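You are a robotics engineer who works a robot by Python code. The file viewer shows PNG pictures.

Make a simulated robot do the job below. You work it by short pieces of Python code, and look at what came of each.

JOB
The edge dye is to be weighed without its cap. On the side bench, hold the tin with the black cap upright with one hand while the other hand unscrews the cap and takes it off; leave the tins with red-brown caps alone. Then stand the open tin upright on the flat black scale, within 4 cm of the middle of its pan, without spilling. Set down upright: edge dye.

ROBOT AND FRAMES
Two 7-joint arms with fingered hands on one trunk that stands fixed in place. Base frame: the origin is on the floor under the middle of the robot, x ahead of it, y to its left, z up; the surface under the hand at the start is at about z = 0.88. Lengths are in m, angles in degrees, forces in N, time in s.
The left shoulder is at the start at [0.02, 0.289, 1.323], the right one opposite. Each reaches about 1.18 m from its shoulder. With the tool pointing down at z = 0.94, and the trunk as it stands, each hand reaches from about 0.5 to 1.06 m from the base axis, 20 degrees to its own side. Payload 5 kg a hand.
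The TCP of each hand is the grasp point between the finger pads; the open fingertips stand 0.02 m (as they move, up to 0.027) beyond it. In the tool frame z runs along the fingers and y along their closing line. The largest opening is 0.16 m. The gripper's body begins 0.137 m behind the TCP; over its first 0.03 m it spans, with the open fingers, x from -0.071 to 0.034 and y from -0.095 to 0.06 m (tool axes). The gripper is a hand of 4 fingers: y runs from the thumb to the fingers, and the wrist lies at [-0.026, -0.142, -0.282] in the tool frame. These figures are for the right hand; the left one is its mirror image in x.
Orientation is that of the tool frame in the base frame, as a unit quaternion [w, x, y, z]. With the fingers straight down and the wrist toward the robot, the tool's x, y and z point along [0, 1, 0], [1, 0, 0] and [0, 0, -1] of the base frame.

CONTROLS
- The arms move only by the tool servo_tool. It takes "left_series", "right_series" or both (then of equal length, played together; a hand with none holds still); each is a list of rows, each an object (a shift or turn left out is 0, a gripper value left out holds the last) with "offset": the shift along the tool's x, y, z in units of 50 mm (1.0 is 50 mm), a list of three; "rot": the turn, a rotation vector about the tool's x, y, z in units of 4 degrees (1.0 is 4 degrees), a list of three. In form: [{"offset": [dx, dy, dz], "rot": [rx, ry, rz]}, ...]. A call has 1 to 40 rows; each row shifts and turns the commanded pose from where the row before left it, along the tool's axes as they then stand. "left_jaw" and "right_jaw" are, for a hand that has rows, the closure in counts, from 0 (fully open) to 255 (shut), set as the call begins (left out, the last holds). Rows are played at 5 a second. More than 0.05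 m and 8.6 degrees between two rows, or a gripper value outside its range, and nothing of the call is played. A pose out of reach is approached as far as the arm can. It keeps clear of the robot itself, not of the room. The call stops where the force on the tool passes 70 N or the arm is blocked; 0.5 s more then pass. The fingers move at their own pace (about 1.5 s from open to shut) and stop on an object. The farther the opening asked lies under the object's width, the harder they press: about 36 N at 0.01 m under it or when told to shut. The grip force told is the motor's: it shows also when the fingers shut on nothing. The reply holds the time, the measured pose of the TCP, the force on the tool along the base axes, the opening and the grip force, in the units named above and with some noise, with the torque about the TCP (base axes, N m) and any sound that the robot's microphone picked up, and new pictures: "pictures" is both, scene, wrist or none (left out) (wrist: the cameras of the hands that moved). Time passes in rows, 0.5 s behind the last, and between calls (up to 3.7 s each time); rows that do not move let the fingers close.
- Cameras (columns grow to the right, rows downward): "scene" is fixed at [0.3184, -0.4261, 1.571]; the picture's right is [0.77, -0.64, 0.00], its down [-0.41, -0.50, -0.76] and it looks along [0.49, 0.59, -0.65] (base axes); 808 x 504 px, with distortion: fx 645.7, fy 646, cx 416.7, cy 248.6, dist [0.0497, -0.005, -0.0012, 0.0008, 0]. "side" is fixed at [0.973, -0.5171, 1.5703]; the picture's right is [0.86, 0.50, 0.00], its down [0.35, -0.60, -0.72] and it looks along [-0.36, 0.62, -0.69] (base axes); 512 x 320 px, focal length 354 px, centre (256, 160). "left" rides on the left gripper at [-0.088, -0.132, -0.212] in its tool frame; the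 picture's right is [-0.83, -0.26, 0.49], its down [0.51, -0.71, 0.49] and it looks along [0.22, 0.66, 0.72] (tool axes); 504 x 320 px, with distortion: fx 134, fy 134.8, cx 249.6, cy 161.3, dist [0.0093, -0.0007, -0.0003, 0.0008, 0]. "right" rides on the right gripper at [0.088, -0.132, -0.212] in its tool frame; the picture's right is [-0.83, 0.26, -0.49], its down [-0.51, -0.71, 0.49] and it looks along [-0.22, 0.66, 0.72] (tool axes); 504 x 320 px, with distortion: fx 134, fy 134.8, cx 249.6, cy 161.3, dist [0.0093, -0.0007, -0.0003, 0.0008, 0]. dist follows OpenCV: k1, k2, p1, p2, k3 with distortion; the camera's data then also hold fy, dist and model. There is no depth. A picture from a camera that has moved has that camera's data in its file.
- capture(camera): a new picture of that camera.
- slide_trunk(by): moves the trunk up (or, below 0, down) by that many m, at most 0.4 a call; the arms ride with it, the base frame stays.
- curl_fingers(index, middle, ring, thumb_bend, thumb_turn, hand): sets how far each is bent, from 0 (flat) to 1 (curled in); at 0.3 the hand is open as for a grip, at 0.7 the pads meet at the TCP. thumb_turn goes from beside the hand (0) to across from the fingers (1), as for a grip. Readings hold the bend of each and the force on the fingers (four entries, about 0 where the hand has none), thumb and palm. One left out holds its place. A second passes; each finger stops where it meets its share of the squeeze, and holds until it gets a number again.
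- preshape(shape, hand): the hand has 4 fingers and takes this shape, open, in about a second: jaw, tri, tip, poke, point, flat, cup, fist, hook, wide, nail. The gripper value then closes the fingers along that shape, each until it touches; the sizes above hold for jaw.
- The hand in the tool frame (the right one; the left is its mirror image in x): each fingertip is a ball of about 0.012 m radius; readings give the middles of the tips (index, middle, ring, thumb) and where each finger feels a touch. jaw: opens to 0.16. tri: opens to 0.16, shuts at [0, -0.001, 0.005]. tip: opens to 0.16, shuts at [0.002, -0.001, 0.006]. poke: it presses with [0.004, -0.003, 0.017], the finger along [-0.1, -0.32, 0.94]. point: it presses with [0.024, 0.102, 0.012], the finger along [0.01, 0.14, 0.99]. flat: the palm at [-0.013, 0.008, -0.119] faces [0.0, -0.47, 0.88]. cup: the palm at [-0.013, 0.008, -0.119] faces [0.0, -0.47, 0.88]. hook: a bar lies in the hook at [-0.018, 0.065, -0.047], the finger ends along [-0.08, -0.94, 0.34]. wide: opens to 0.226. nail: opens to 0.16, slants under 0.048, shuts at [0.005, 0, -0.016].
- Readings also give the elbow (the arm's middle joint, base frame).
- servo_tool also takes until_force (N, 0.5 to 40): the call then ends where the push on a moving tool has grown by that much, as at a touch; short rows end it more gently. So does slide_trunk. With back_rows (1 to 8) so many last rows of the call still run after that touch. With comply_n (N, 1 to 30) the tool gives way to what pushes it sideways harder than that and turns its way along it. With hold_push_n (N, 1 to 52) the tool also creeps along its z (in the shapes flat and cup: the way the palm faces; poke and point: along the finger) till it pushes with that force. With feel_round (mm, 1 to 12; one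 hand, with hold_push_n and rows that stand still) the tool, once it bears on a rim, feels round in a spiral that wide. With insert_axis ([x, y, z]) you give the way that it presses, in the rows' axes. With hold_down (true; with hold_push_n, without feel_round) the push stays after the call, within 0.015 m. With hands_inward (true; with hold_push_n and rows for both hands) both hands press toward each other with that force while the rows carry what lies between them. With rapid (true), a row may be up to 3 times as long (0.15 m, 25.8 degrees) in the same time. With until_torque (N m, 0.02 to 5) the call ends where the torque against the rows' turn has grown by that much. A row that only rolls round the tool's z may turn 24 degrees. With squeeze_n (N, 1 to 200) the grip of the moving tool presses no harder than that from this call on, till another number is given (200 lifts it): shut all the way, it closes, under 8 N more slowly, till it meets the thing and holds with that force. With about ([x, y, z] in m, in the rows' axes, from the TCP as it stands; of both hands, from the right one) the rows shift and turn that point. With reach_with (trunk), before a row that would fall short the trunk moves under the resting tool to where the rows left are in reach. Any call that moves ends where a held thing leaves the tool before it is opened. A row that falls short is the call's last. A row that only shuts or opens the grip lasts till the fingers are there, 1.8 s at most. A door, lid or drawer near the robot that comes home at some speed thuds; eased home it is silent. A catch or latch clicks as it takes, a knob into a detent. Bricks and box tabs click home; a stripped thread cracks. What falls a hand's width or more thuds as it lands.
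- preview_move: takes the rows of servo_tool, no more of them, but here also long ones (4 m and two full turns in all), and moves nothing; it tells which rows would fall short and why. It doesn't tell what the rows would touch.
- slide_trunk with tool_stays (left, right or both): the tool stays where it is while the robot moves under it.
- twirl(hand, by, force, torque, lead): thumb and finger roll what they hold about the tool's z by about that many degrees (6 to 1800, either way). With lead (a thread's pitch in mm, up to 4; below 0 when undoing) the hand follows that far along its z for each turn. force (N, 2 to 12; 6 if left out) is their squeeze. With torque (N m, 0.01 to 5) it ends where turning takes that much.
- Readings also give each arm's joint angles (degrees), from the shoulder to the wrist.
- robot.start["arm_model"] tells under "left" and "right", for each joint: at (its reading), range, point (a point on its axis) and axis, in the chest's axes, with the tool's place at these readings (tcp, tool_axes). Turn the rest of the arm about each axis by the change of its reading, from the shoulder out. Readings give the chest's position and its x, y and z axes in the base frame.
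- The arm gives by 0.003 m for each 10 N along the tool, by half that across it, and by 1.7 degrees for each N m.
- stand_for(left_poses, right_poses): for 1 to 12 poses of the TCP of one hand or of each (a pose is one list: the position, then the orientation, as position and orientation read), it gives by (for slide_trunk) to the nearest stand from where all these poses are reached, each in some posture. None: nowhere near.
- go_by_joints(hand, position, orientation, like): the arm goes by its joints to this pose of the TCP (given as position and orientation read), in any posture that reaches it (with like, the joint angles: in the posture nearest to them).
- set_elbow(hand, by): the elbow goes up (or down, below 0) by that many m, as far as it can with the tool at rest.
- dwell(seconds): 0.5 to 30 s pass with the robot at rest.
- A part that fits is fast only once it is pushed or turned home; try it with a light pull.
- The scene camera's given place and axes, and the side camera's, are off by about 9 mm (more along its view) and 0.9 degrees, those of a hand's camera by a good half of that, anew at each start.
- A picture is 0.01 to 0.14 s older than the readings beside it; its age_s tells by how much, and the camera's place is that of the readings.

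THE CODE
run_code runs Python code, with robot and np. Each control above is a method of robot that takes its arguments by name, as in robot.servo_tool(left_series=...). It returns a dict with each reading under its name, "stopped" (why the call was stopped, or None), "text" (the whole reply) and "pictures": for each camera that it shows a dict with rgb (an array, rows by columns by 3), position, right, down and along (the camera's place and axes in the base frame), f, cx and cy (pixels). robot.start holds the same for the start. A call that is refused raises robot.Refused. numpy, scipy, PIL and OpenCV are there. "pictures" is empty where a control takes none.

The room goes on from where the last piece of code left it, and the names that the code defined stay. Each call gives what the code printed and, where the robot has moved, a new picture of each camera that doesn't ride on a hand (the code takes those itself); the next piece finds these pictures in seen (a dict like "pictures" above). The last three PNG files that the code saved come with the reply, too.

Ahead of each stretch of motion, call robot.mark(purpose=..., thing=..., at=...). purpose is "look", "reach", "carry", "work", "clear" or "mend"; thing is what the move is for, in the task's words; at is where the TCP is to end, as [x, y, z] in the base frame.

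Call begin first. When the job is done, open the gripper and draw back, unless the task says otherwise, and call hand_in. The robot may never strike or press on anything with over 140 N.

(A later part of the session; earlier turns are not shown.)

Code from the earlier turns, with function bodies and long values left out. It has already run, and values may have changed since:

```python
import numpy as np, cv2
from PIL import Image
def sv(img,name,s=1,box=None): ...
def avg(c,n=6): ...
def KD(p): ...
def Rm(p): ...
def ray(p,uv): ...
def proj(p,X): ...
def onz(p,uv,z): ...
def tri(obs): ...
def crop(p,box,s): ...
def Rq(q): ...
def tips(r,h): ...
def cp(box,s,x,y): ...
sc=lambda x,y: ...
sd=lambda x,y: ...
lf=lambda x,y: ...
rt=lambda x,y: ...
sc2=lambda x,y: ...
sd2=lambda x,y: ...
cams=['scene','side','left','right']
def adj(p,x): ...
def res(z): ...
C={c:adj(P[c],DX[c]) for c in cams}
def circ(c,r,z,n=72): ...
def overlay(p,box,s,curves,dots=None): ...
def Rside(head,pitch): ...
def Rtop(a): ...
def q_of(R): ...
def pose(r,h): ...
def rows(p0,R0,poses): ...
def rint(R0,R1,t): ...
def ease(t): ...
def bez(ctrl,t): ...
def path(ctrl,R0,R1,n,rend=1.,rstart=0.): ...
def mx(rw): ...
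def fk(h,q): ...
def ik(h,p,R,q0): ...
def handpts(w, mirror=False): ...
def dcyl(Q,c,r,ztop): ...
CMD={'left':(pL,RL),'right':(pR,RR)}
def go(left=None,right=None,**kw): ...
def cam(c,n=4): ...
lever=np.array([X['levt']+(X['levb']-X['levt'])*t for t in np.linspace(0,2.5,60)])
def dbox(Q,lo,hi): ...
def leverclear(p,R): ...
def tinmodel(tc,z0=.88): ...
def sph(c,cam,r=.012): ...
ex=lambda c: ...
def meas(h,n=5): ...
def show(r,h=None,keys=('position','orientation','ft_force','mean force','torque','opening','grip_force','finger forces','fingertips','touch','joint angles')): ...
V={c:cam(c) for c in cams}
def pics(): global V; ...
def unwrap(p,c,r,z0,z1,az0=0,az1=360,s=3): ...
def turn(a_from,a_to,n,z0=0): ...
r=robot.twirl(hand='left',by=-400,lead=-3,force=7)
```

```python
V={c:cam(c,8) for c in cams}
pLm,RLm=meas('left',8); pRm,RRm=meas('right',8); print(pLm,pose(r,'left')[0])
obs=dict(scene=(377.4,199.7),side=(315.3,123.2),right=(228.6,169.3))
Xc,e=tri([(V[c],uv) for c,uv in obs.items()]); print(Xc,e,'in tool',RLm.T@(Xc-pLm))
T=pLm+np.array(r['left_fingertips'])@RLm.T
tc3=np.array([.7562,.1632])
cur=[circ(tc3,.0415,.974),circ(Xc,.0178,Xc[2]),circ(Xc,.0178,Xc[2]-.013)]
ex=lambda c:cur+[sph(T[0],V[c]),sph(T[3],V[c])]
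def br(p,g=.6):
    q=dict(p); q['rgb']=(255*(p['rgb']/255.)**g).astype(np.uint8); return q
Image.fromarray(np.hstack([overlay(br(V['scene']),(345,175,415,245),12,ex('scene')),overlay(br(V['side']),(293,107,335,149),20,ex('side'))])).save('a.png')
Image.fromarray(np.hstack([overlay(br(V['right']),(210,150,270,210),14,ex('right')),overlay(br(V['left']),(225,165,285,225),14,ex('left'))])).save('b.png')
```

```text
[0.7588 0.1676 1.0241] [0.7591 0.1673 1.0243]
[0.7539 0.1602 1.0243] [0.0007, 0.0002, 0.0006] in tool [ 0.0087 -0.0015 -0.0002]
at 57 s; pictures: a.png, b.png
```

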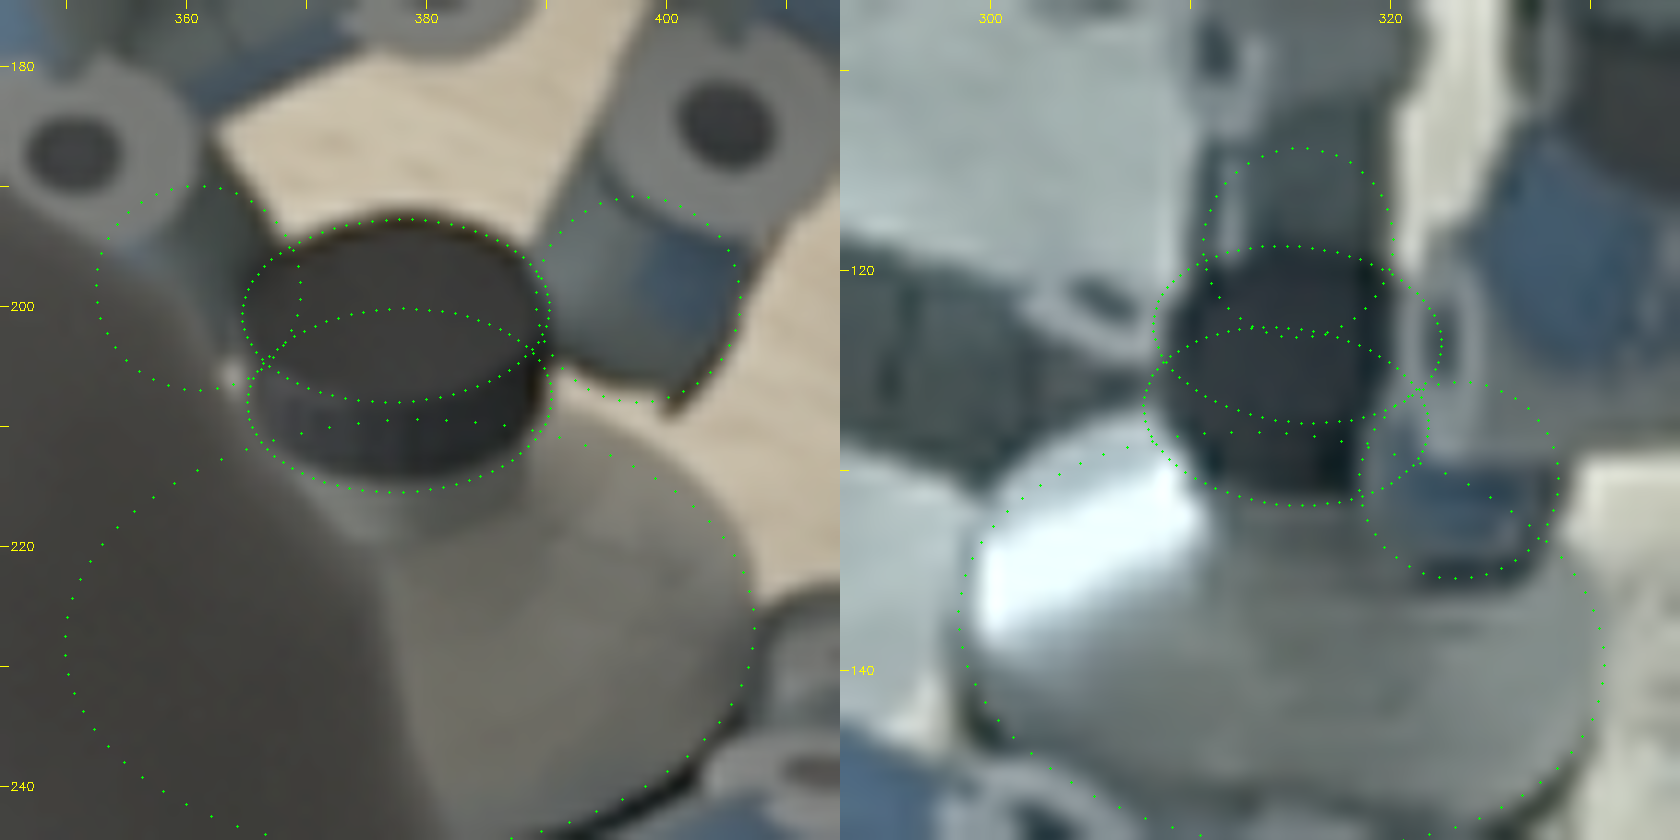

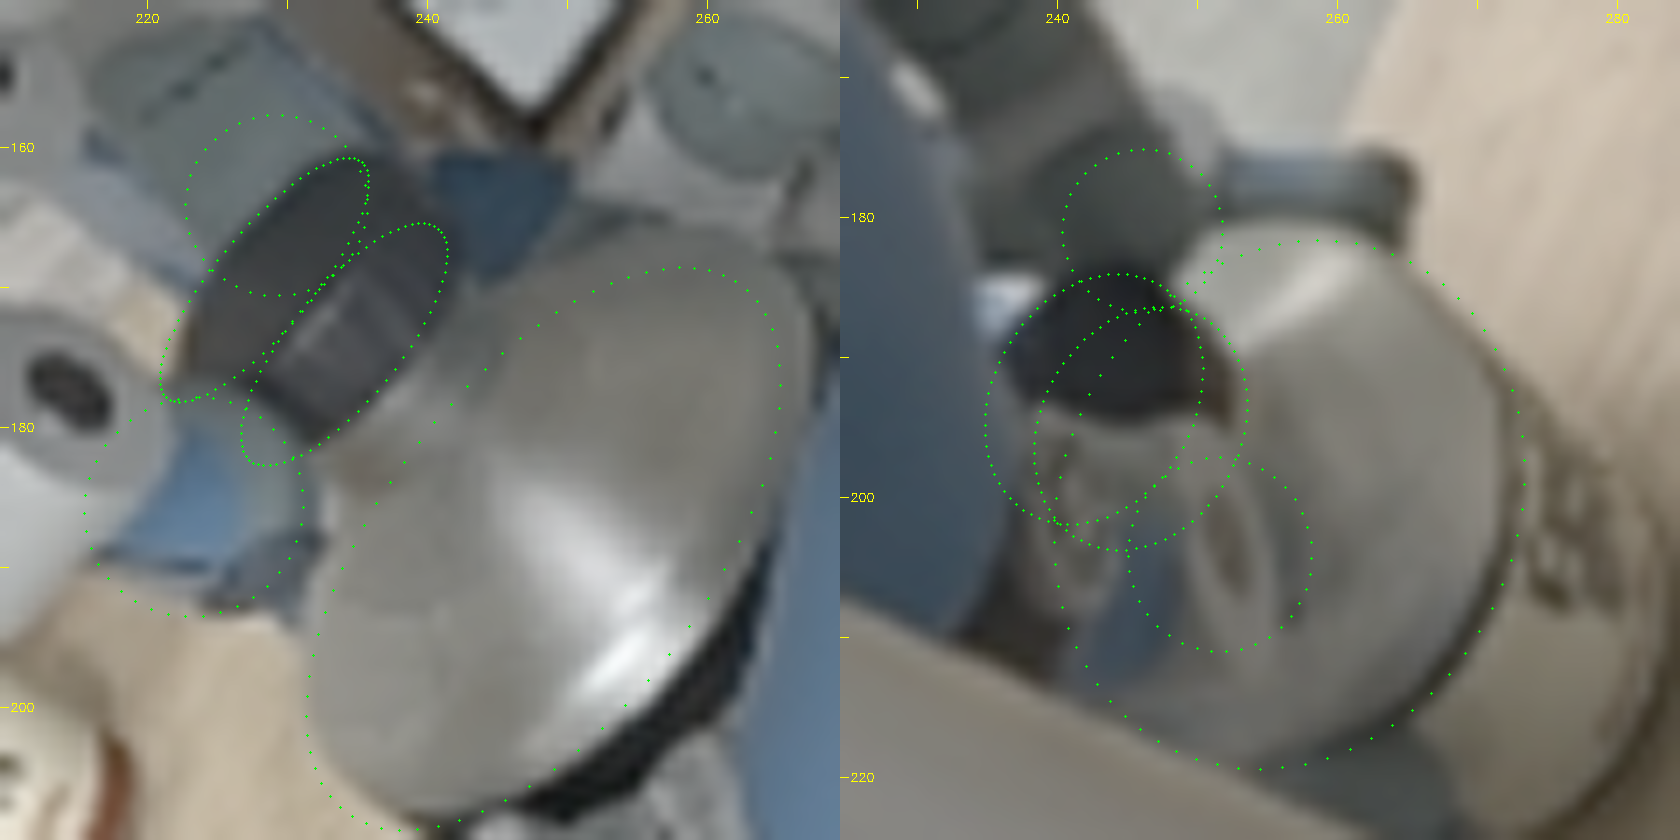

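```python
CMD['left']=(pLm,RLm)
capT=np.array([.0095,-.002,0])
aS=np.degrees(np.arctan2(-RLm[1,1],-RLm[0,1]))%360; print(aS)
c0=pLm+RLm@capT
def seg(a,b,n=8): return np.array([np.array(a)*(1-t)+np.array(b)*t for t in np.linspace(0,1,n)])
def body(mirror):
    W=np.array([-.026,-.142,-.282]);ax=np.array([0,.612,.79]); L=[(W,.046),(W+ax*.055,.05),(W+ax*.08,.05)]
    L+=[(q,.009) for q in seg(W+ax*.07,[.088,-.132,-.212])]+[(np.array([.088,-.132,-.212]),.022)]
    for x in (.005,-.045): L+=[(q,.033) for q in seg([x*.5-.013,-.07,-.19],[x,.035,-.11],6)]
    L+=[(q,.022) for q in seg([.01,-.05,-.13],[0,-.06,-.06],4)]
    Q=np.array([l[0] for l in L]); rr=np.array([l[1] for l in L])
    if mirror: Q[:,0]*=-1
    return Q,rr
def hand(p,R,w,left):
    Q,rr=body(left); F=handpts(w,left)
    if left: F=F[((np.abs(F[:,0])<.025)&(F[:,0]<=0))|(F[:,2]<-.035)]; F[:,2]-=.005
    return p+np.vstack([Q,F])@R.T,np.r_[rr,np.full(len(F),.013)]
def gap(A,B): return (np.linalg.norm(A[0][:,None]-B[0][None],axis=2)-A[1][:,None]-B[1][None]).min()
LEV=(lever,np.where(lever[:,2]>1.19,.012,.007))
RH=hand(pRm,RRm,.05,False)
cE=np.array([.775,.335,.912]); aE=215
N=30; pl=[]
for i in range(1,N+1):
    t=i/N
    a=aS+(aE-aS)*ease((t-.03)/.72)
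    xy=c0[:2]+(cE[:2]-c0[:2])*ease((t-.30)/.52)
    z=c0[2]+.020*ease(t/.17)+(cE[2]-c0[2]-.02)*ease((t-.56)/.44)
    R=Rtop(a); p=np.r_[xy,z]-R@capT; pl.append((p,R)); LH=hand(p,R,.027,True)
    dt=(np.hypot(np.maximum(np.linalg.norm(LH[0][:,:2]-tc3,axis=1)-.042,0),np.maximum(LH[0][:,2]-1.014,0))-LH[1]).min()
    print(i,p,round(a),'lever %.3f right %.3f tin %.3f'%(gap(LH,LEV),gap(LH,RH),dt))
print('now',gap(hand(pLm,RLm,.027,True),LEV))
rw=rows(*CMD['left'],pl); print(mx(rw)); print(robot.preview_move(left_series=rw)['text'])
q=np.array(r['left_joint angles'])
for p,R in pl[1::3]:
    q,e=ik('left',p,R,q); print(q.round(0),round(e,1),fk('left',q)[2][3])
```

```text
316.674606621948
1 [0.7588 0.1676 1.0259] 317 lever -0.002 right 0.033 tin -0.008
2 [0.7589 0.1676 1.0308] 316 lever -0.000 right 0.036 tin -0.003
3 [0.7591 0.1674 1.0368] 314 lever 0.002 right 0.041 tin 0.003
4 [0.7595 0.1671 1.0419] 312 lever 0.006 right 0.045 tin 0.008
5 [0.76   0.1667 1.0441] 308 lever 0.011 right 0.046 tin 0.010
6 [0.7605 0.1662 1.0441] 303 lever 0.018 right 0.045 tin 0.010
7 [0.7612 0.1656 1.0441] 298 lever 0.025 right 0.044 tin 0.010
8 [0.7618 0.1647 1.0441] 292 lever 0.032 right 0.044 tin 0.010
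9 [0.7623 0.1638 1.0441] 285 lever 0.041 right 0.043 tin 0.010
10 [0.763  0.1645 1.0441] 278 lever 0.050 right 0.043 tin 0.010
11 [0.764  0.1685 1.0441] 271 lever 0.057 right 0.045 tin 0.010
12 [0.7652 0.1758 1.0441] 264 lever 0.061 right 0.050 tin 0.010
13 [0.7667 0.186  1.0441] 256 lever 0.064 right 0.057 tin 0.010
14 [0.7682 0.1987 1.0441] 249 lever 0.064 right 0.060 tin 0.010
15 [0.7699 0.2134 1.0441] 242 lever 0.063 right 0.056 tin 0.010
16 [0.7716 0.2294 1.0441] 236 lever 0.064 right 0.055 tin 0.010
17 [0.7734 0.2462 1.044 ] 230 lever 0.066 right 0.057 tin 0.018
18 [0.7751 0.263  1.0414] 226 lever 0.072 right 0.059 tin 0.031
19 [0.7767 0.279  1.0352] 221 lever 0.080 right 0.062 tin 0.045
20 [0.7782 0.2937 1.0259] 218 lever 0.091 right 0.066 tin 0.059
21 [0.7795 0.3064 1.0138] 216 lever 0.101 right 0.069 tin 0.069
22 [0.7807 0.3166 0.9997] 215 lever 0.110 right 0.072 tin 0.070
23 [0.7815 0.3238 0.9843] 215 lever 0.116 right 0.074 tin 0.070
24 [0.782  0.3277 0.9686] 215 lever 0.122 right 0.075 tin 0.069
25 [0.7821 0.3284 0.9535] 215 lever 0.127 right 0.067 tin 0.069
26 [0.7821 0.3284 0.9397] 215 lever 0.131 right 0.060 tin 0.068
27 [0.7821 0.3284 0.9281] 215 lever 0.134 right 0.055 tin 0.067
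28 [0.7821 0.3284 0.9193] 215 lever 0.137 right 0.052 tin 0.067
29 [0.7821 0.3284 0.9139] 215 lever 0.140 right 0.051 tin 0.066
30 [0.7821 0.3284 0.912 ] 215 lever 0.140 right 0.050 tin 0.065
now -0.000755689489762108
(np.float64(0.017593112844381902), np.float64(7.38434532234408))
every row is in reach
left fingertips at the last pose, as now bent (base frame): [[0.803, 0.34, 0.906], [0.77, 0.34, 1.004], [0.75, 0.363, 1.016], [0.76, 0.312, 0.908]]
[  99.  -13.   21.   21.  -34. -112.  154.] 0.0 [0.4523 0.1784 1.3613]
[ 105.  -12.   22.   32.  -37. -107.  150.] 0.0 [0.4472 0.1833 1.4066]
[112. -11.  23.  47. -42. -96. 142.] 0.0 [0.435  0.189  1.4588]
[120.  -9.  25.  64. -51. -82. 133.] 0.0 [0.4173 0.2059 1.5127]
[126.  -3.  25.  79. -64. -66. 124.] 0.0 [0.3985 0.2493 1.5596]
[130.   4.  22.  90. -76. -52. 115.] 0.0 [0.381  0.3076 1.5879]
[131.  10.  19.  95. -87. -42. 110.] 0.0 [0.3747 0.356  1.5886]
[128.  12.  16.  95. -94. -37. 112.] 0.0 [0.3864 0.3735 1.5667]
[124.  12.  15.  94. -99. -35. 117.] 0.0 [0.4041 0.3699 1.539 ]
[ 121.   11.   14.   93. -102.  -35.  120.] 0.0 [0.414  0.3668 1.5215]
at 57 s; pictures: scene, side
```

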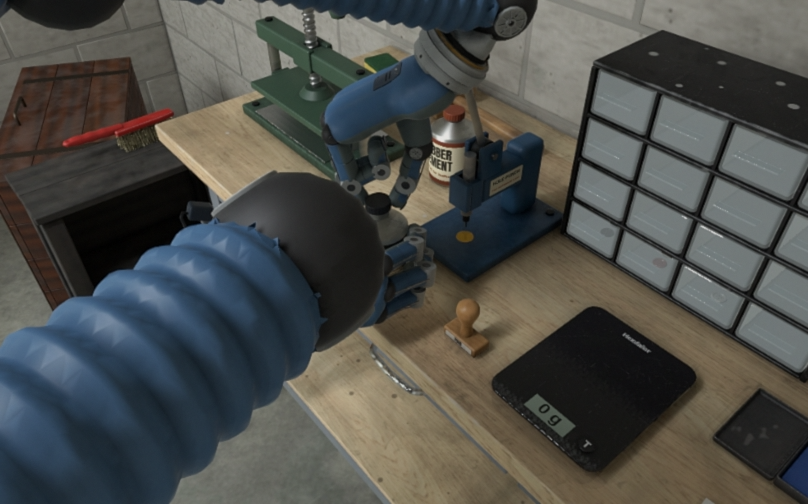

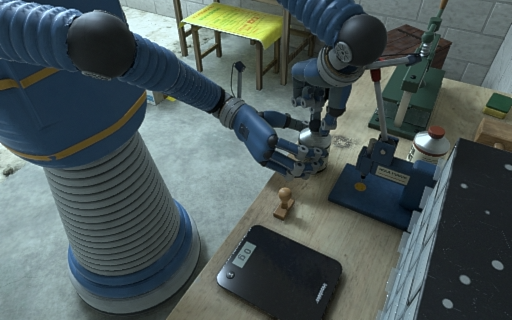

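```python
print('press plate corner',tri([(C['scene'],sc2(690,528)),(C['side'],sd2(790,580))]))
cE=np.array([.770,.330,.912]); N=30; pl=[]; cl=[]
for i in range(1,N+1):
    t=i/N
    e0=ease(.1/.82); a=aS+(aE-aS)*(ease((t+.1)/.82)-e0)/(1-e0)
    xy=c0[:2]+(cE[:2]-c0[:2])*ease((t-.27)/.53)
    z=c0[2]+.022*ease(t/.2)+(cE[2]-c0[2]-.022)*ease((t-.55)/.45)
    R=Rtop(a); p=np.r_[xy,z]-R@capT; pl.append((p,R)); LH=hand(p,R,.027,True); cl.append((gap(LH,LEV),gap(LH,RH)))
print(np.round(cl,3).T); rw=rows(*CMD['left'],pl); print(mx(rw))
pv=robot.preview_move(left_series=rw)['text']; print(pv)
assert 'every row is in reach' in pv and np.min(cl)>-.001
robot.mark(purpose='carry',thing='black cap',at=[pl[-1][0][0],pl[-1][0][1],.90])
r=go(left=pl,squeeze_n=7); show(r)
V={c:cam(c) for c in cams}
Image.fromarray(np.hstack([crop(V['scene'],(260,130,440,290),5),crop(V['side'],(280,60,400,160),8)])).save('a.png')
Image.fromarray(np.hstack([crop(V['right'],(160,130,290,290),6),crop(V['left'],(190,110,320,270),6)])).save('b.png')
```

```text
press plate corner (array([0.8531, 0.4507, 0.9655]), [0.0004, 0.0004])
[[0.002 0.008 0.015 0.022 0.028 0.035 0.045 0.053 0.061 0.065 0.068 0.072
  0.077 0.076 0.076 0.077 0.079 0.085 0.092 0.1   0.108 0.114 0.12  0.125
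  0.13  0.134 0.138 0.141 0.143 0.143]
 [0.032 0.034 0.038 0.042 0.044 0.045 0.044 0.043 0.044 0.046 0.05  0.057
  0.062 0.057 0.055 0.057 0.06  0.064 0.066 0.069 0.07  0.071 0.072 0.071
  0.063 0.056 0.051 0.048 0.047 0.047]]
(np.float64(0.016416463113413684), np.float64(6.729696681382757))
every row is in reach
left fingertips at the last pose, as now bent (base frame): [[0.798, 0.335, 0.906], [0.765, 0.334, 1.004], [0.745, 0.358, 1.016], [0.755, 0.307, 0.908]]
t 63.4 stopped None
  left_position: [0.7777, 0.324, 0.9126]
  left_orientation: [0.0, 0.46, 0.888, -0.001]
  left_ft_force: [-0.6, 0.1, -0.7]
  left_torque: [0.06, -0.02, -0.01]
  left_opening: 0.0258
  left_grip_force: 7.3
  left_finger forces: [5.3, 0.1, 0.0, 0.0, 4.9, 0.0]
  left_fingertips: [[-0.0032, 0.0231, 0.0066], [0.0149, -0.0049, -0.0923], [0.046, -0.0074, -0.1036], [-0.0013, -0.029, 0.0045]]
  left_touch: [[0.0002, 0.0143, 0.0056], -, -, [0.0039, -0.0188, 0.0036]]
  left_joint angles: [123.1, 8.1, 11.5, 95.8, -102.7, -32.6, 125.2]
  right_position: [0.7615, 0.1625, 0.9568]
  right_orientation: [-0.158, 0.766, 0.206, 0.588]
  right_ft_force: [0.1, 1.3, -1.5]
  right_torque: [-0.02, 0.06, -0.02]
  right_opening: 0.0697
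  right_grip_force: 35.9
  right_finger forces: [21.2, 9.4, 6.1, 0.0, 36.9, 0.1]
  right_fingertips: [[0.011, 0.0439, 0.0059], [-0.0193, 0.0476, 0.0047], [-0.0481, 0.0456, 0.0004], [-0.0003, -0.0545, 0.0051]]
  right_touch: [[0.0097, 0.036, 0.0042], [-0.0204, 0.0378, 0.0028], [-0.048, 0.0371, 0.0018], [-0.001, -0.0441, 0.0027]]
  right_joint angles: [89.7, -14.1, 45.3, 85.4, 23.3, 93.0, 37.5]
  left joints allow a turn about the tool's z of: [150.0, -100.0]
at 63 s; pictures: scene, side, a.png, b.png
```

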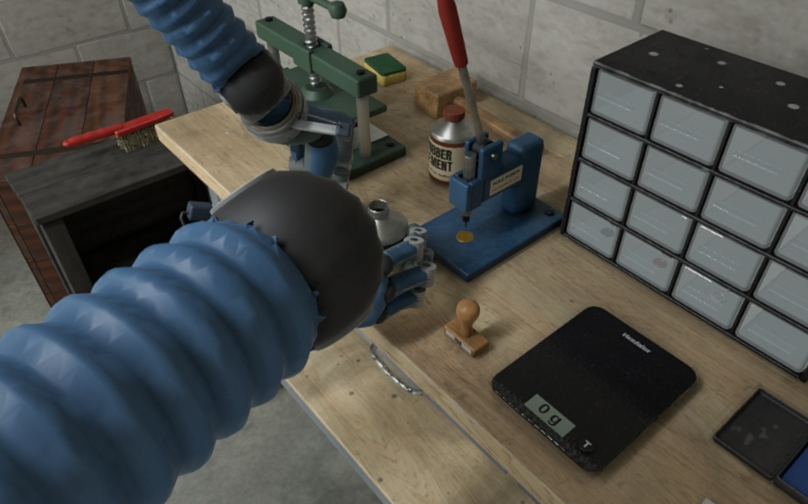

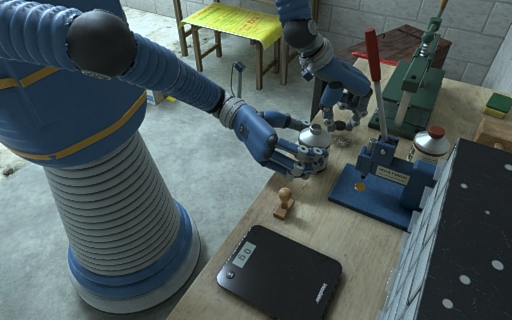

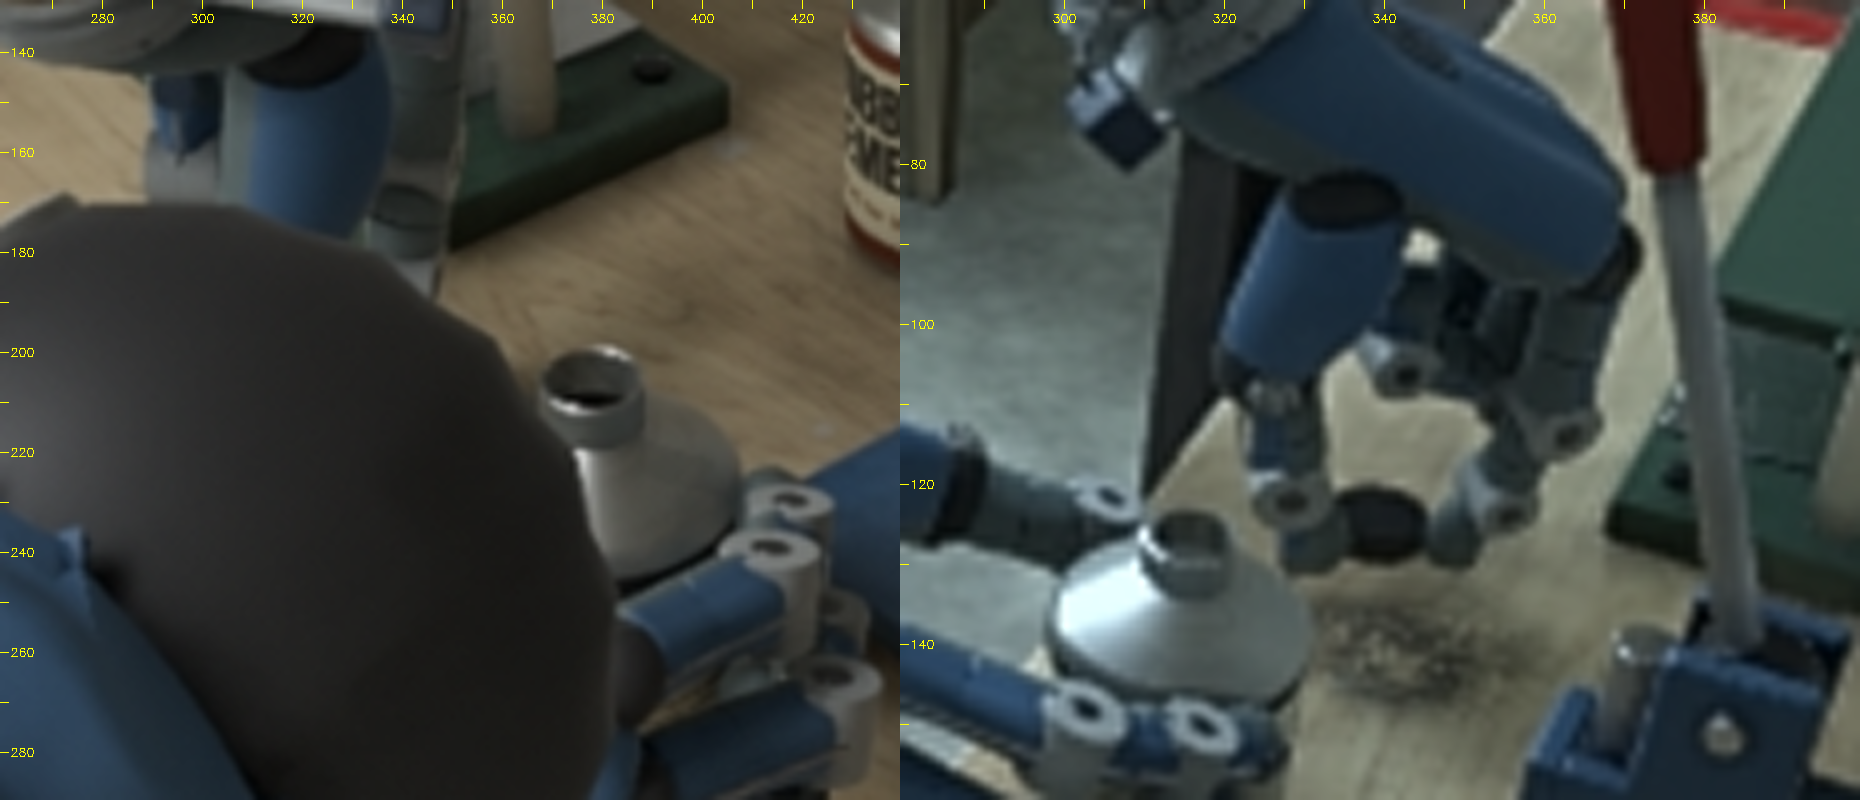

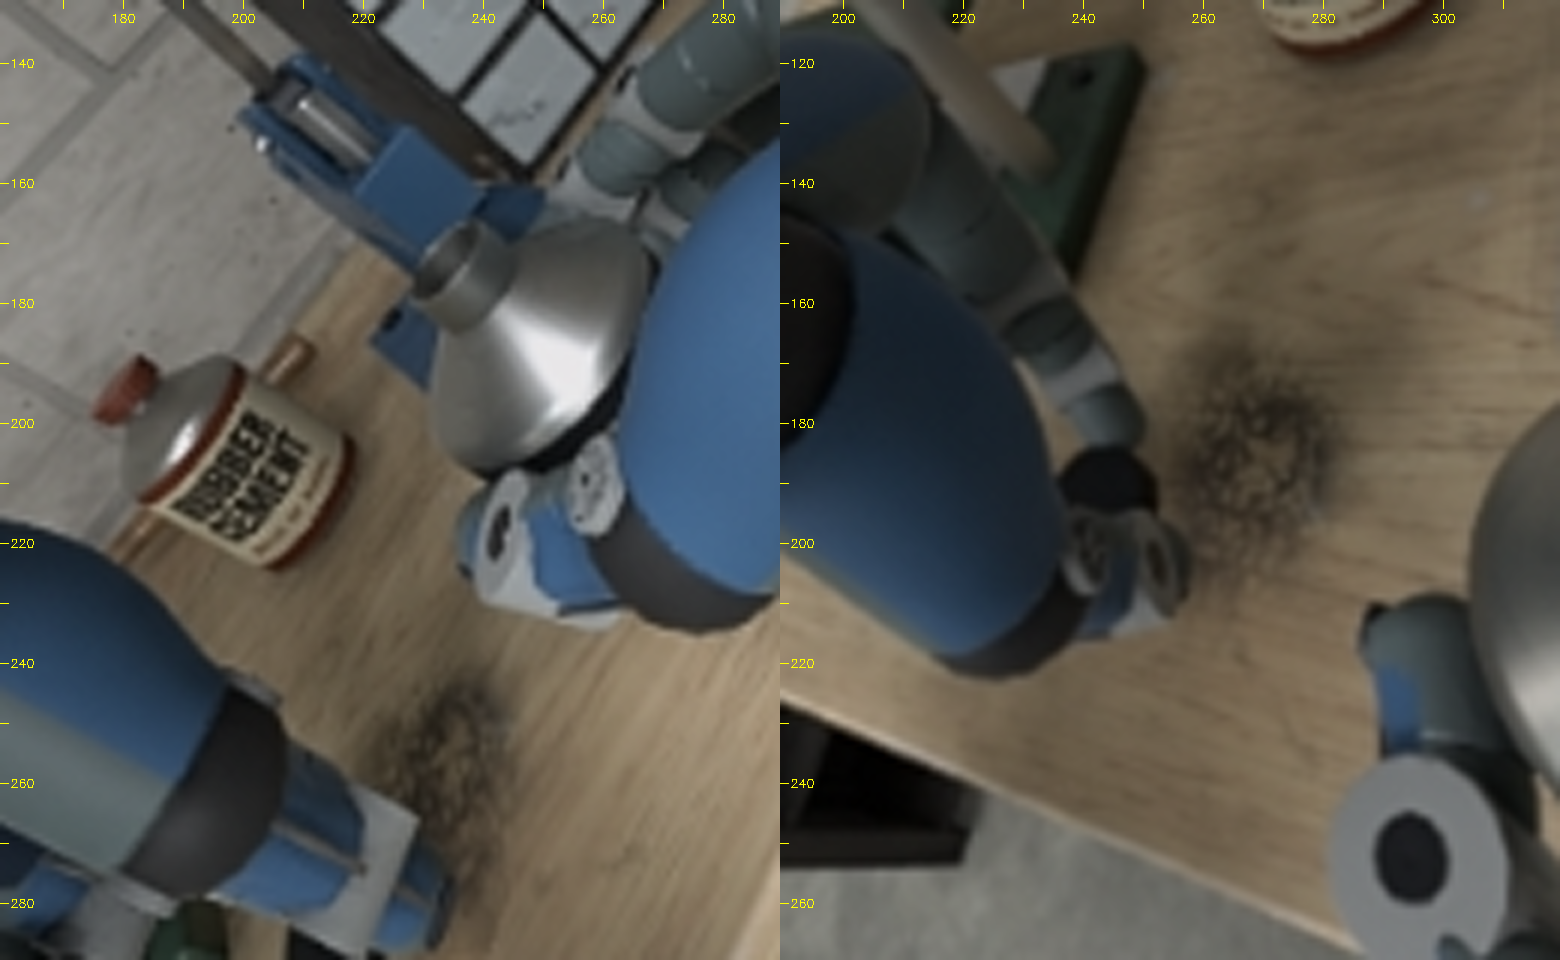

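```python
p,R=CMD['left']
r=go(left=[(p-[0,0,d],R) for d in (.004,.008,.0105,.0125,.014,.0155,.017,.0185,.020)],until_force=2.5); show(r,'left')
V={c:cam(c) for c in ['side','right','left']}
Image.fromarray(np.hstack([crop(V['side'],(310,100,370,160),12),crop(V['right'],(170,240,260,320),9),crop(V['left'],(210,150,290,230),9)])).save('a.png')
```

```text
t 65.1 stopped stopped in row 6 (left hand): the force on the tool changed by as much as was asked; the commanded pose now lies on the row's line, as far along as the tool got
  left_position: [0.7776, 0.3255, 0.9029]
  left_orientation: [0.001, 0.46, 0.888, -0.001]
  left_ft_force: [-0.6, -0.4, 0.0]
  left_torque: [0.02, 0.0, -0.01]
  left_opening: 0.0258
  left_grip_force: 7.3
  left_finger forces: [6.3, 0.1, 0.1, 0.0, 5.1, 0.1]
  left_fingertips: [[-0.0032, 0.0231, 0.0066], [0.0149, -0.0049, -0.0923], [0.046, -0.0074, -0.1036], [-0.001, -0.0299, 0.005]]
  left_touch: [[0.0, 0.0144, 0.0068], -, -, [0.0037, -0.0199, 0.0041]]
  left_joint angles: [122.0, 7.8, 11.3, 95.5, -104.2, -32.5, 127.0]
  left joints allow a turn about the tool's z of: [140.0, -100.0]
  stopped in row 6 (left hand): the force on the tool changed by as much as was asked; the commanded pose now lies on the row's line, as far along as the tool got
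at 65 s; pictures: scene, side
```

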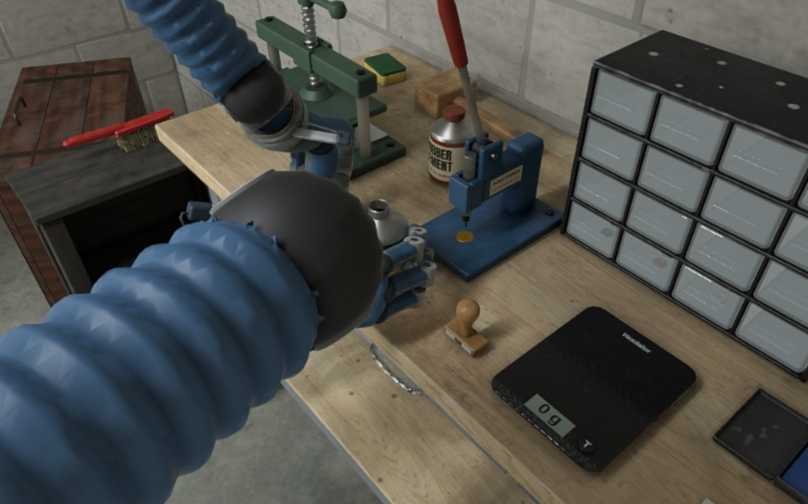

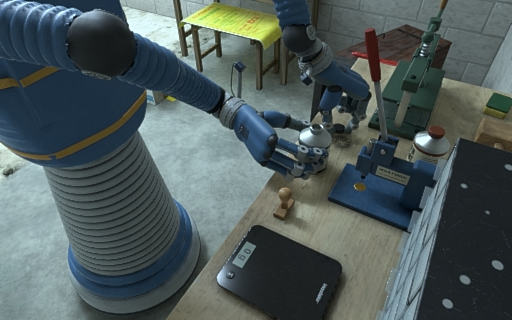

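```python
p,R=CMD['left']
E=np.array([.70,.40,1.06])
robot.mark(purpose='clear',thing='black cap',at=E.tolist())
pl=[(p,R)]*4+path([p,p+[0,0,.08],E-[-.03,.03,.02],E],R,R,11)
print(np.round([(gap(hand(a,b,.045,True),LEV),gap(hand(a,b,.045,True),RH)) for a,b in pl],3).T)
r=go(left=pl,left_jaw=150); show(r)
V={c:cam(c) for c in cams}
Image.fromarray(np.hstack([crop(V['side'],(290,100,370,180),10),crop(V['right'],(160,220,260,320),8)])).save('a.png')
sv(V['left']['rgb'],'b.png',2)
```

```text
[[0.147 0.147 0.147 0.147 0.145 0.14  0.138 0.138 0.143 0.153 0.166 0.18
  0.191 0.198 0.201]
 [0.047 0.047 0.047 0.047 0.048 0.052 0.063 0.074 0.089 0.112 0.134 0.149
  0.161 0.168 0.17 ]]
t 70.5 stopped None
  left_position: [0.7016, 0.3987, 1.0578]
  left_orientation: [0.001, 0.46, 0.888, 0.001]
  left_ft_force: [0.1, -0.3, -0.4]
  left_torque: [0.0, -0.04, 0.01]
  left_opening: 0.0637
  left_grip_force: 0.1
  left_finger forces: [0.1, 0.0, 0.1, 0.1, 0.0, 0.1]
  left_fingertips: [[0.0005, 0.0455, 0.0061], [0.0167, -0.0062, -0.0748], [0.0449, -0.0108, -0.0874], [-0.0009, -0.0467, 0.0055]]
  left_joint angles: [144.9, 16.0, 6.1, 112.0, -98.0, -31.9, 114.1]
  right_position: [0.7615, 0.1626, 0.9568]
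  right_orientation: [-0.157, 0.766, 0.206, 0.588]
  right_ft_force: [-0.1, 0.9, -0.3]
  right_torque: [-0.06, -0.03, -0.02]
  right_opening: 0.0698
  right_grip_force: 36.2
  right_finger forces: [19.8, 9.2, 6.2, 0.1, 35.6, 0.0]
  right_fingertips: [[0.0111, 0.0457, 0.0057], [-0.0193, 0.0476, 0.0047], [-0.049, 0.047, -0.0002], [0.0, -0.0535, 0.0051]]
  right_touch: [[0.0099, 0.0358, 0.0052], [-0.02, 0.0386, 0.0034], [-0.0479, 0.0365, 0.0021], [-0.0005, -0.0434, 0.003]]
  right_joint angles: [89.6, -14.1, 45.2, 85.3, 23.2, 92.9, 37.6]
  left joints allow a turn about the tool's z of: [260.0, -150.0]
at 70 s; pictures: scene, side, a.png, b.png
```

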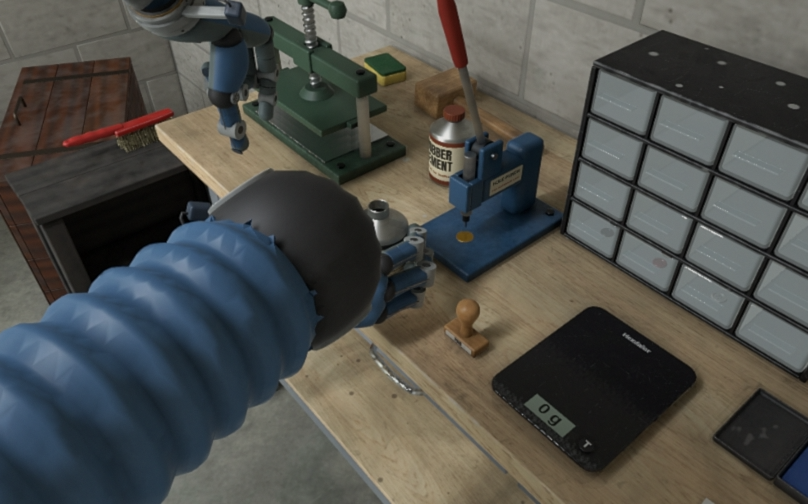

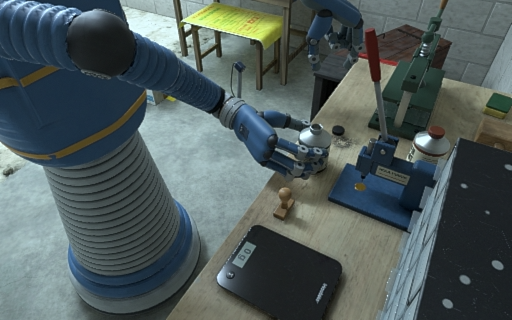

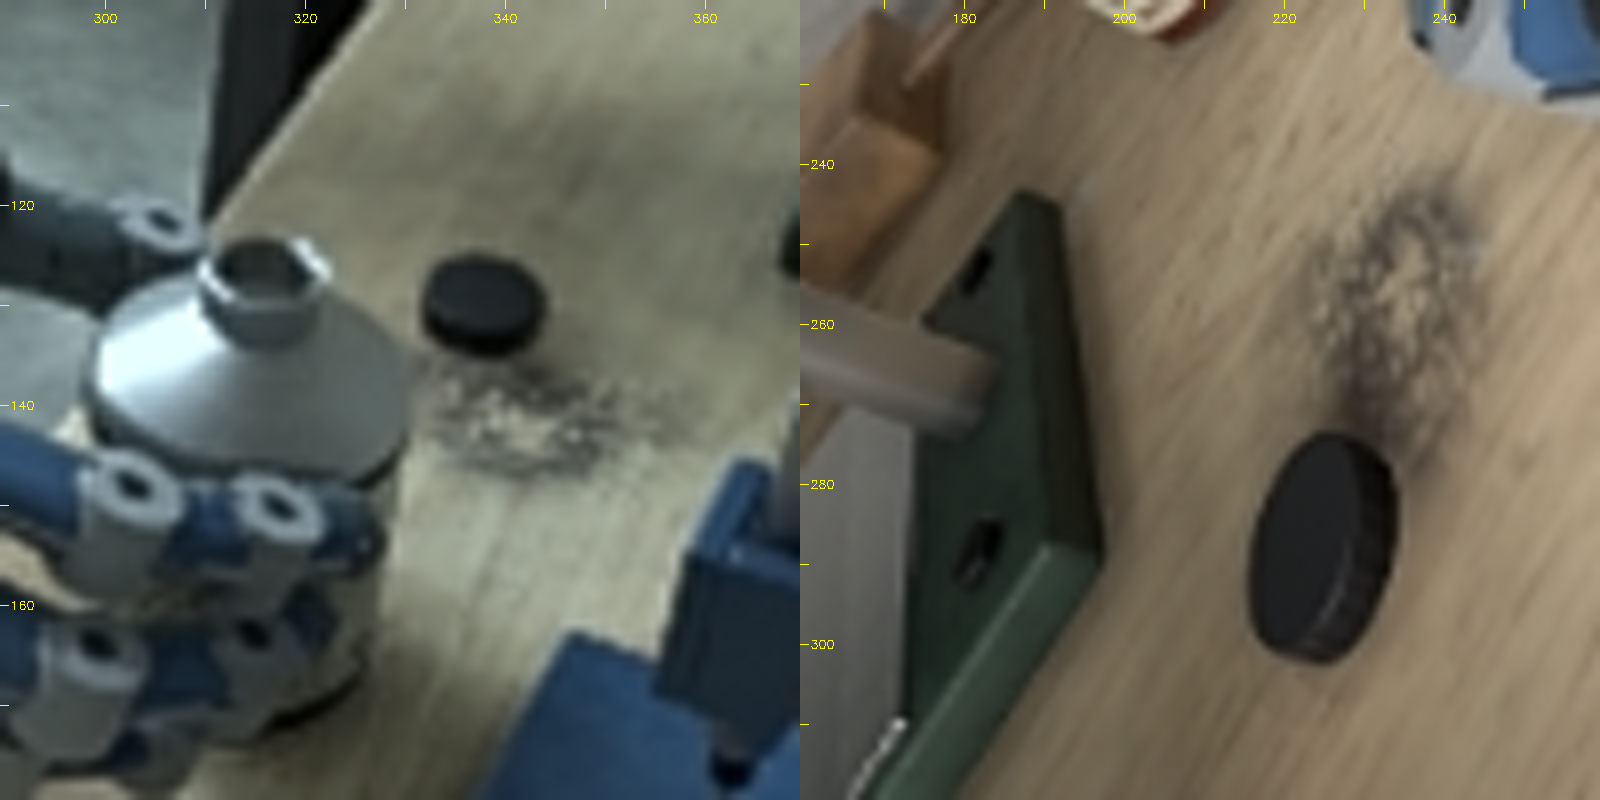

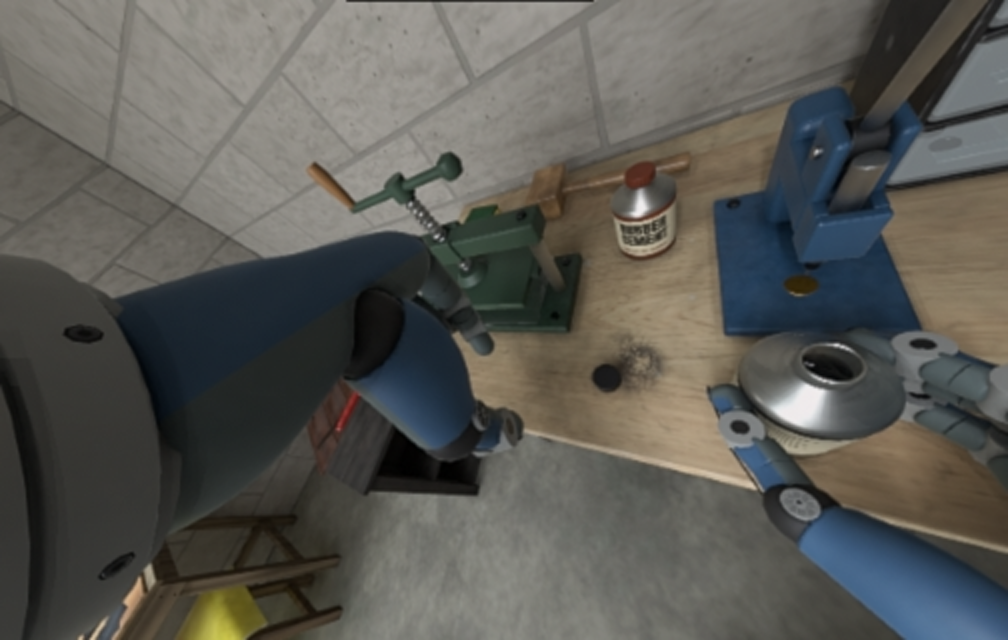

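```python
neck,e=tri([(V['scene'],(378,205.5)),(V['side'],(315.6,126.2)),(V['left'],(416,180.5))]); print(neck,e)
p0,R0=CMD['right']; print(p0)
tin0=neck[:2]; goal=np.array([.838,-.1795]); dxy=goal-tin0
N=34; pr=[]; cl=[]
for i in range(1,N+1):
    t=i/N
    s=ease((t-.13)/.76); sx=ease((t-.25)/.64)
    z=.108*ease(t/.33)+(.018+.014-.108)*ease((t-.66)/.34)
    p=p0+[dxy[0]*sx,dxy[1]*s,z]; pr.append((p,R0))
    Hh=hand(p,R0,.052,False); st=np.array([.7605,-.0194])
    dh=(np.hypot(np.maximum(np.linalg.norm(Hh[0][:,:2]-st,axis=1)-.017,0),np.maximum(Hh[0][:,2]-.96,0))-Hh[1]).min()
    tp=tin0+(p-p0)[:2]; dt=np.hypot(max(np.linalg.norm(tp-st)-.059,0),max(.88+z-.96,0))
    cl.append((dh,dt,gap(Hh,LEV)))
print(np.round(cl,3).min(0)); rw=rows(p0,R0,pr); print(mx(rw))
pv=robot.preview_move(right_series=rw)['text']; print(pv)
assert 'every row is in reach' in pv and np.min(cl)>.018 and max(e)<.003
robot.mark(purpose='carry',thing='open edge dye tin',at=(pr[-1][0]-[0,0,.014]).tolist())
r=go(right=pr); show(r,'right')
V={c:cam(c) for c in cams}
cur=[circ(goal,.041,.88+.032+.005),circ(goal,.0415,.974+.032),circ(goal,.014,neck[2]+.032)]
Image.fromarray(np.hstack([overlay(V['scene'],(520,240,700,440),4,cur),overlay(V['side'],(210,170,370,320),5,cur)[:750].copy().repeat(1,0) if False else np.pad(overlay(V['side'],(210,170,370,320),5,cur),((0,50),(0,0),(0,0)))])).save('a.png')
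Image.fromarray(overlay(V['right'],(160,110,340,270),5,cur)).save('b.png')
```

```text
[0.7553 0.1608 1.0146] [0.0004, 0.0002, 0.0003]
[0.7621 0.1615 0.958 ]
[0.048 0.028 0.101]
(np.float64(0.021456785377264094), np.float64(0.0))
every row is in reach
right fingertips at the last pose, as now bent (base frame): [[0.875, -0.213, 1.0], [0.869, -0.219, 0.972], [0.858, -0.226, 0.944], [0.822, -0.13, 0.99]]
t 77.5 stopped None
  right_position: [0.8463, -0.1783, 0.9922]
  right_orientation: [-0.157, 0.767, 0.207, 0.587]
  right_ft_force: [0.7, -0.3, -2.0]
  right_torque: [0.03, -0.05, -0.04]
  right_opening: 0.0697
  right_grip_force: 36.2
  right_finger forces: [19.6, 9.0, 6.1, 0.1, 35.1, 0.1]
  right_fingertips: [[0.0097, 0.045, 0.0062], [-0.0191, 0.0471, 0.0065], [-0.049, 0.047, -0.0002], [-0.0012, -0.0539, 0.0052]]
  right_touch: [[0.0095, 0.0364, 0.0052], [-0.0201, 0.0382, 0.0035], [-0.0485, 0.0369, 0.0018], [-0.0015, -0.0437, 0.0029]]
  right_joint angles: [101.9, 19.2, 31.5, 104.1, 3.7, 78.8, 45.3]
  right joints allow a turn about the tool's z of: [230.0, -290.0]
at 77 s; pictures: scene, side, a.png, b.png
```

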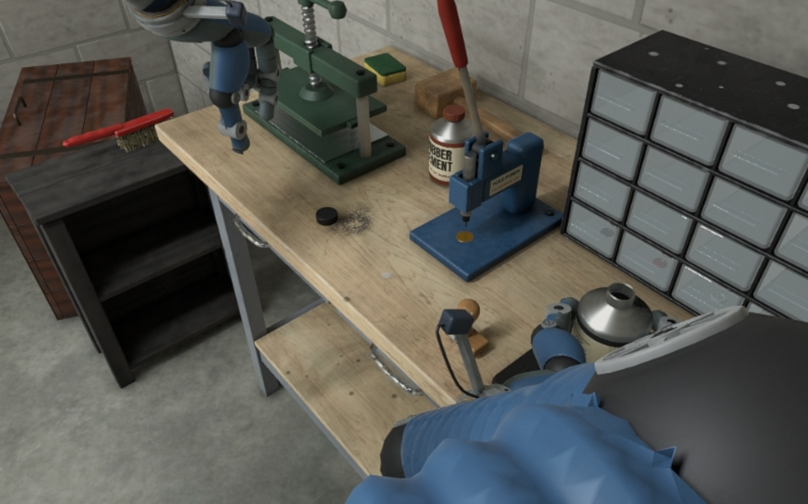

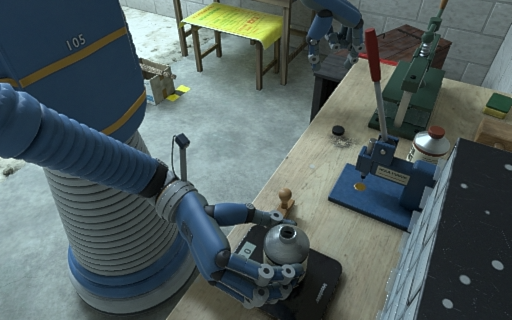

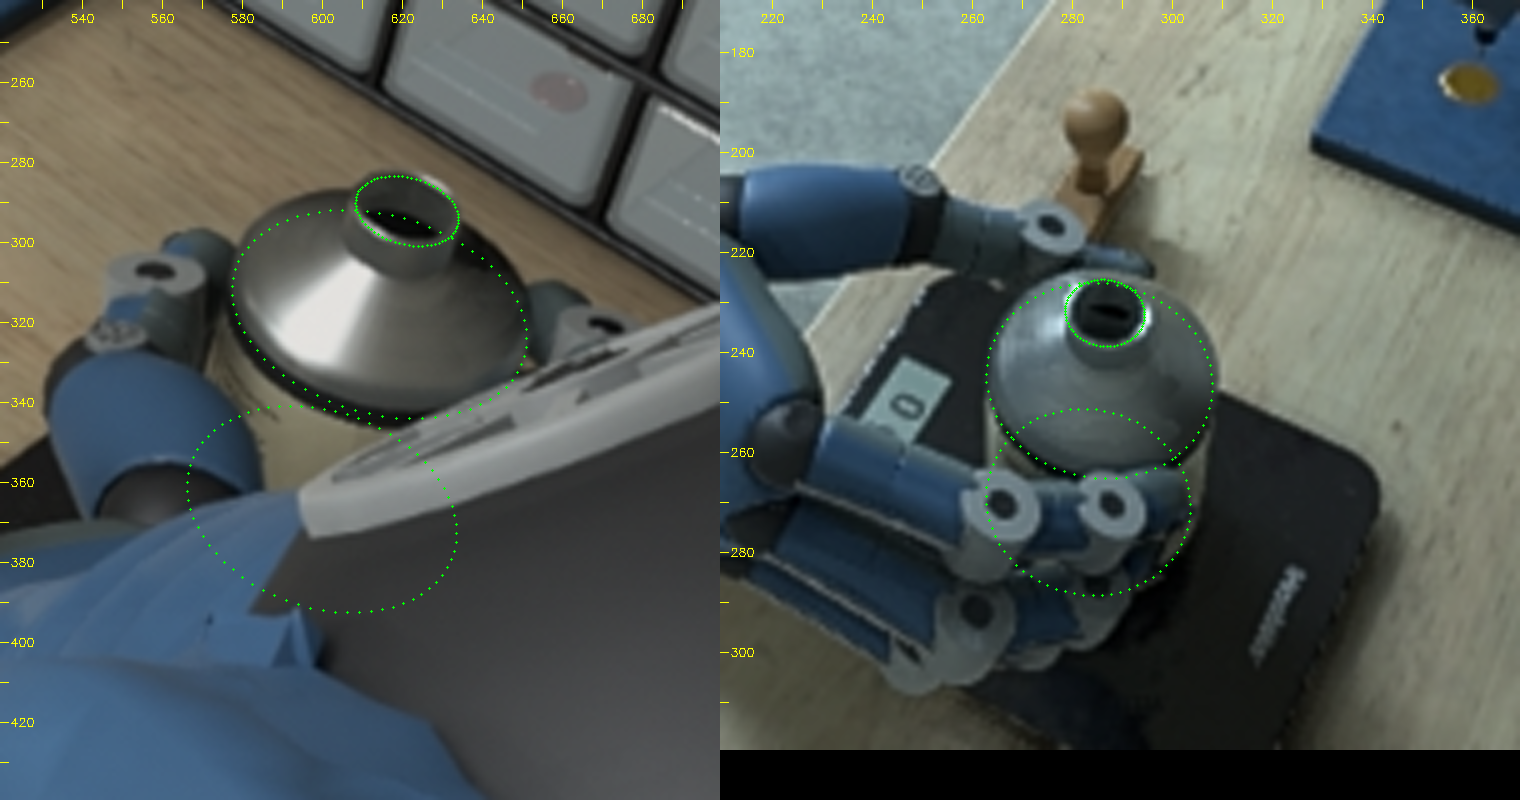

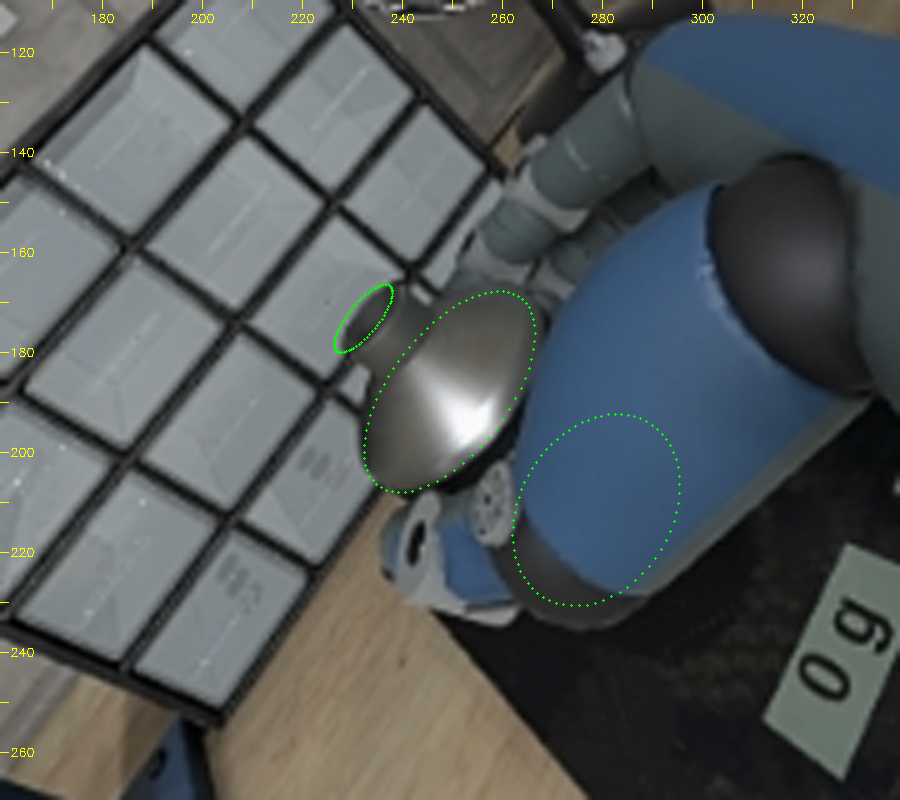

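```python
p,R=CMD['right']
r=go(right=[(p-[0,0,d],R) for d in (.004,.008,.011,.013,.0145,.016,.0175,.019,.0205,.022)],until_force=3); show(r,'right')
V={c:cam(c) for c in ['scene','side','right']}
Image.fromarray(crop(V['side'],(210,170,370,320),5)).save('a.png')
Image.fromarray(crop(V['right'],(200,140,380,290),5)).save('b.png')
```

```text
t 79.6 stopped stopped in row 8 (right hand): the force on the tool changed by as much as was asked; the commanded pose now lies on the row's line, as far along as the tool got
  right_position: [0.8448, -0.1785, 0.9752]
  right_orientation: [-0.155, 0.769, 0.206, 0.585]
  right_ft_force: [0.8, -0.6, -0.6]
  right_torque: [-0.08, -0.01, -0.01]
  right_opening: 0.0697
  right_grip_force: 36.3
  right_finger forces: [19.7, 9.2, 6.3, 0.0, 35.1, 0.0]
  right_fingertips: [[0.0106, 0.0448, 0.006], [-0.0188, 0.0469, 0.0052], [-0.049, 0.047, -0.0002], [-0.0012, -0.0539, 0.0052]]
  right_touch: [[0.0093, 0.0356, 0.0046], [-0.0198, 0.0389, 0.0032], [-0.0482, 0.0374, 0.0019], [-0.0006, -0.0443, 0.0032]]
  right_joint angles: [100.2, 18.6, 31.3, 102.7, 3.2, 79.0, 45.8]
  right joints allow a turn about the tool's z of: [230.0, -290.0]
  stopped in row 8 (right hand): the force on the tool changed by as much as was asked; the commanded pose now lies on the row's line, as far along as the tool got
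at 80 s; pictures: scene, side, a.png, b.png
```

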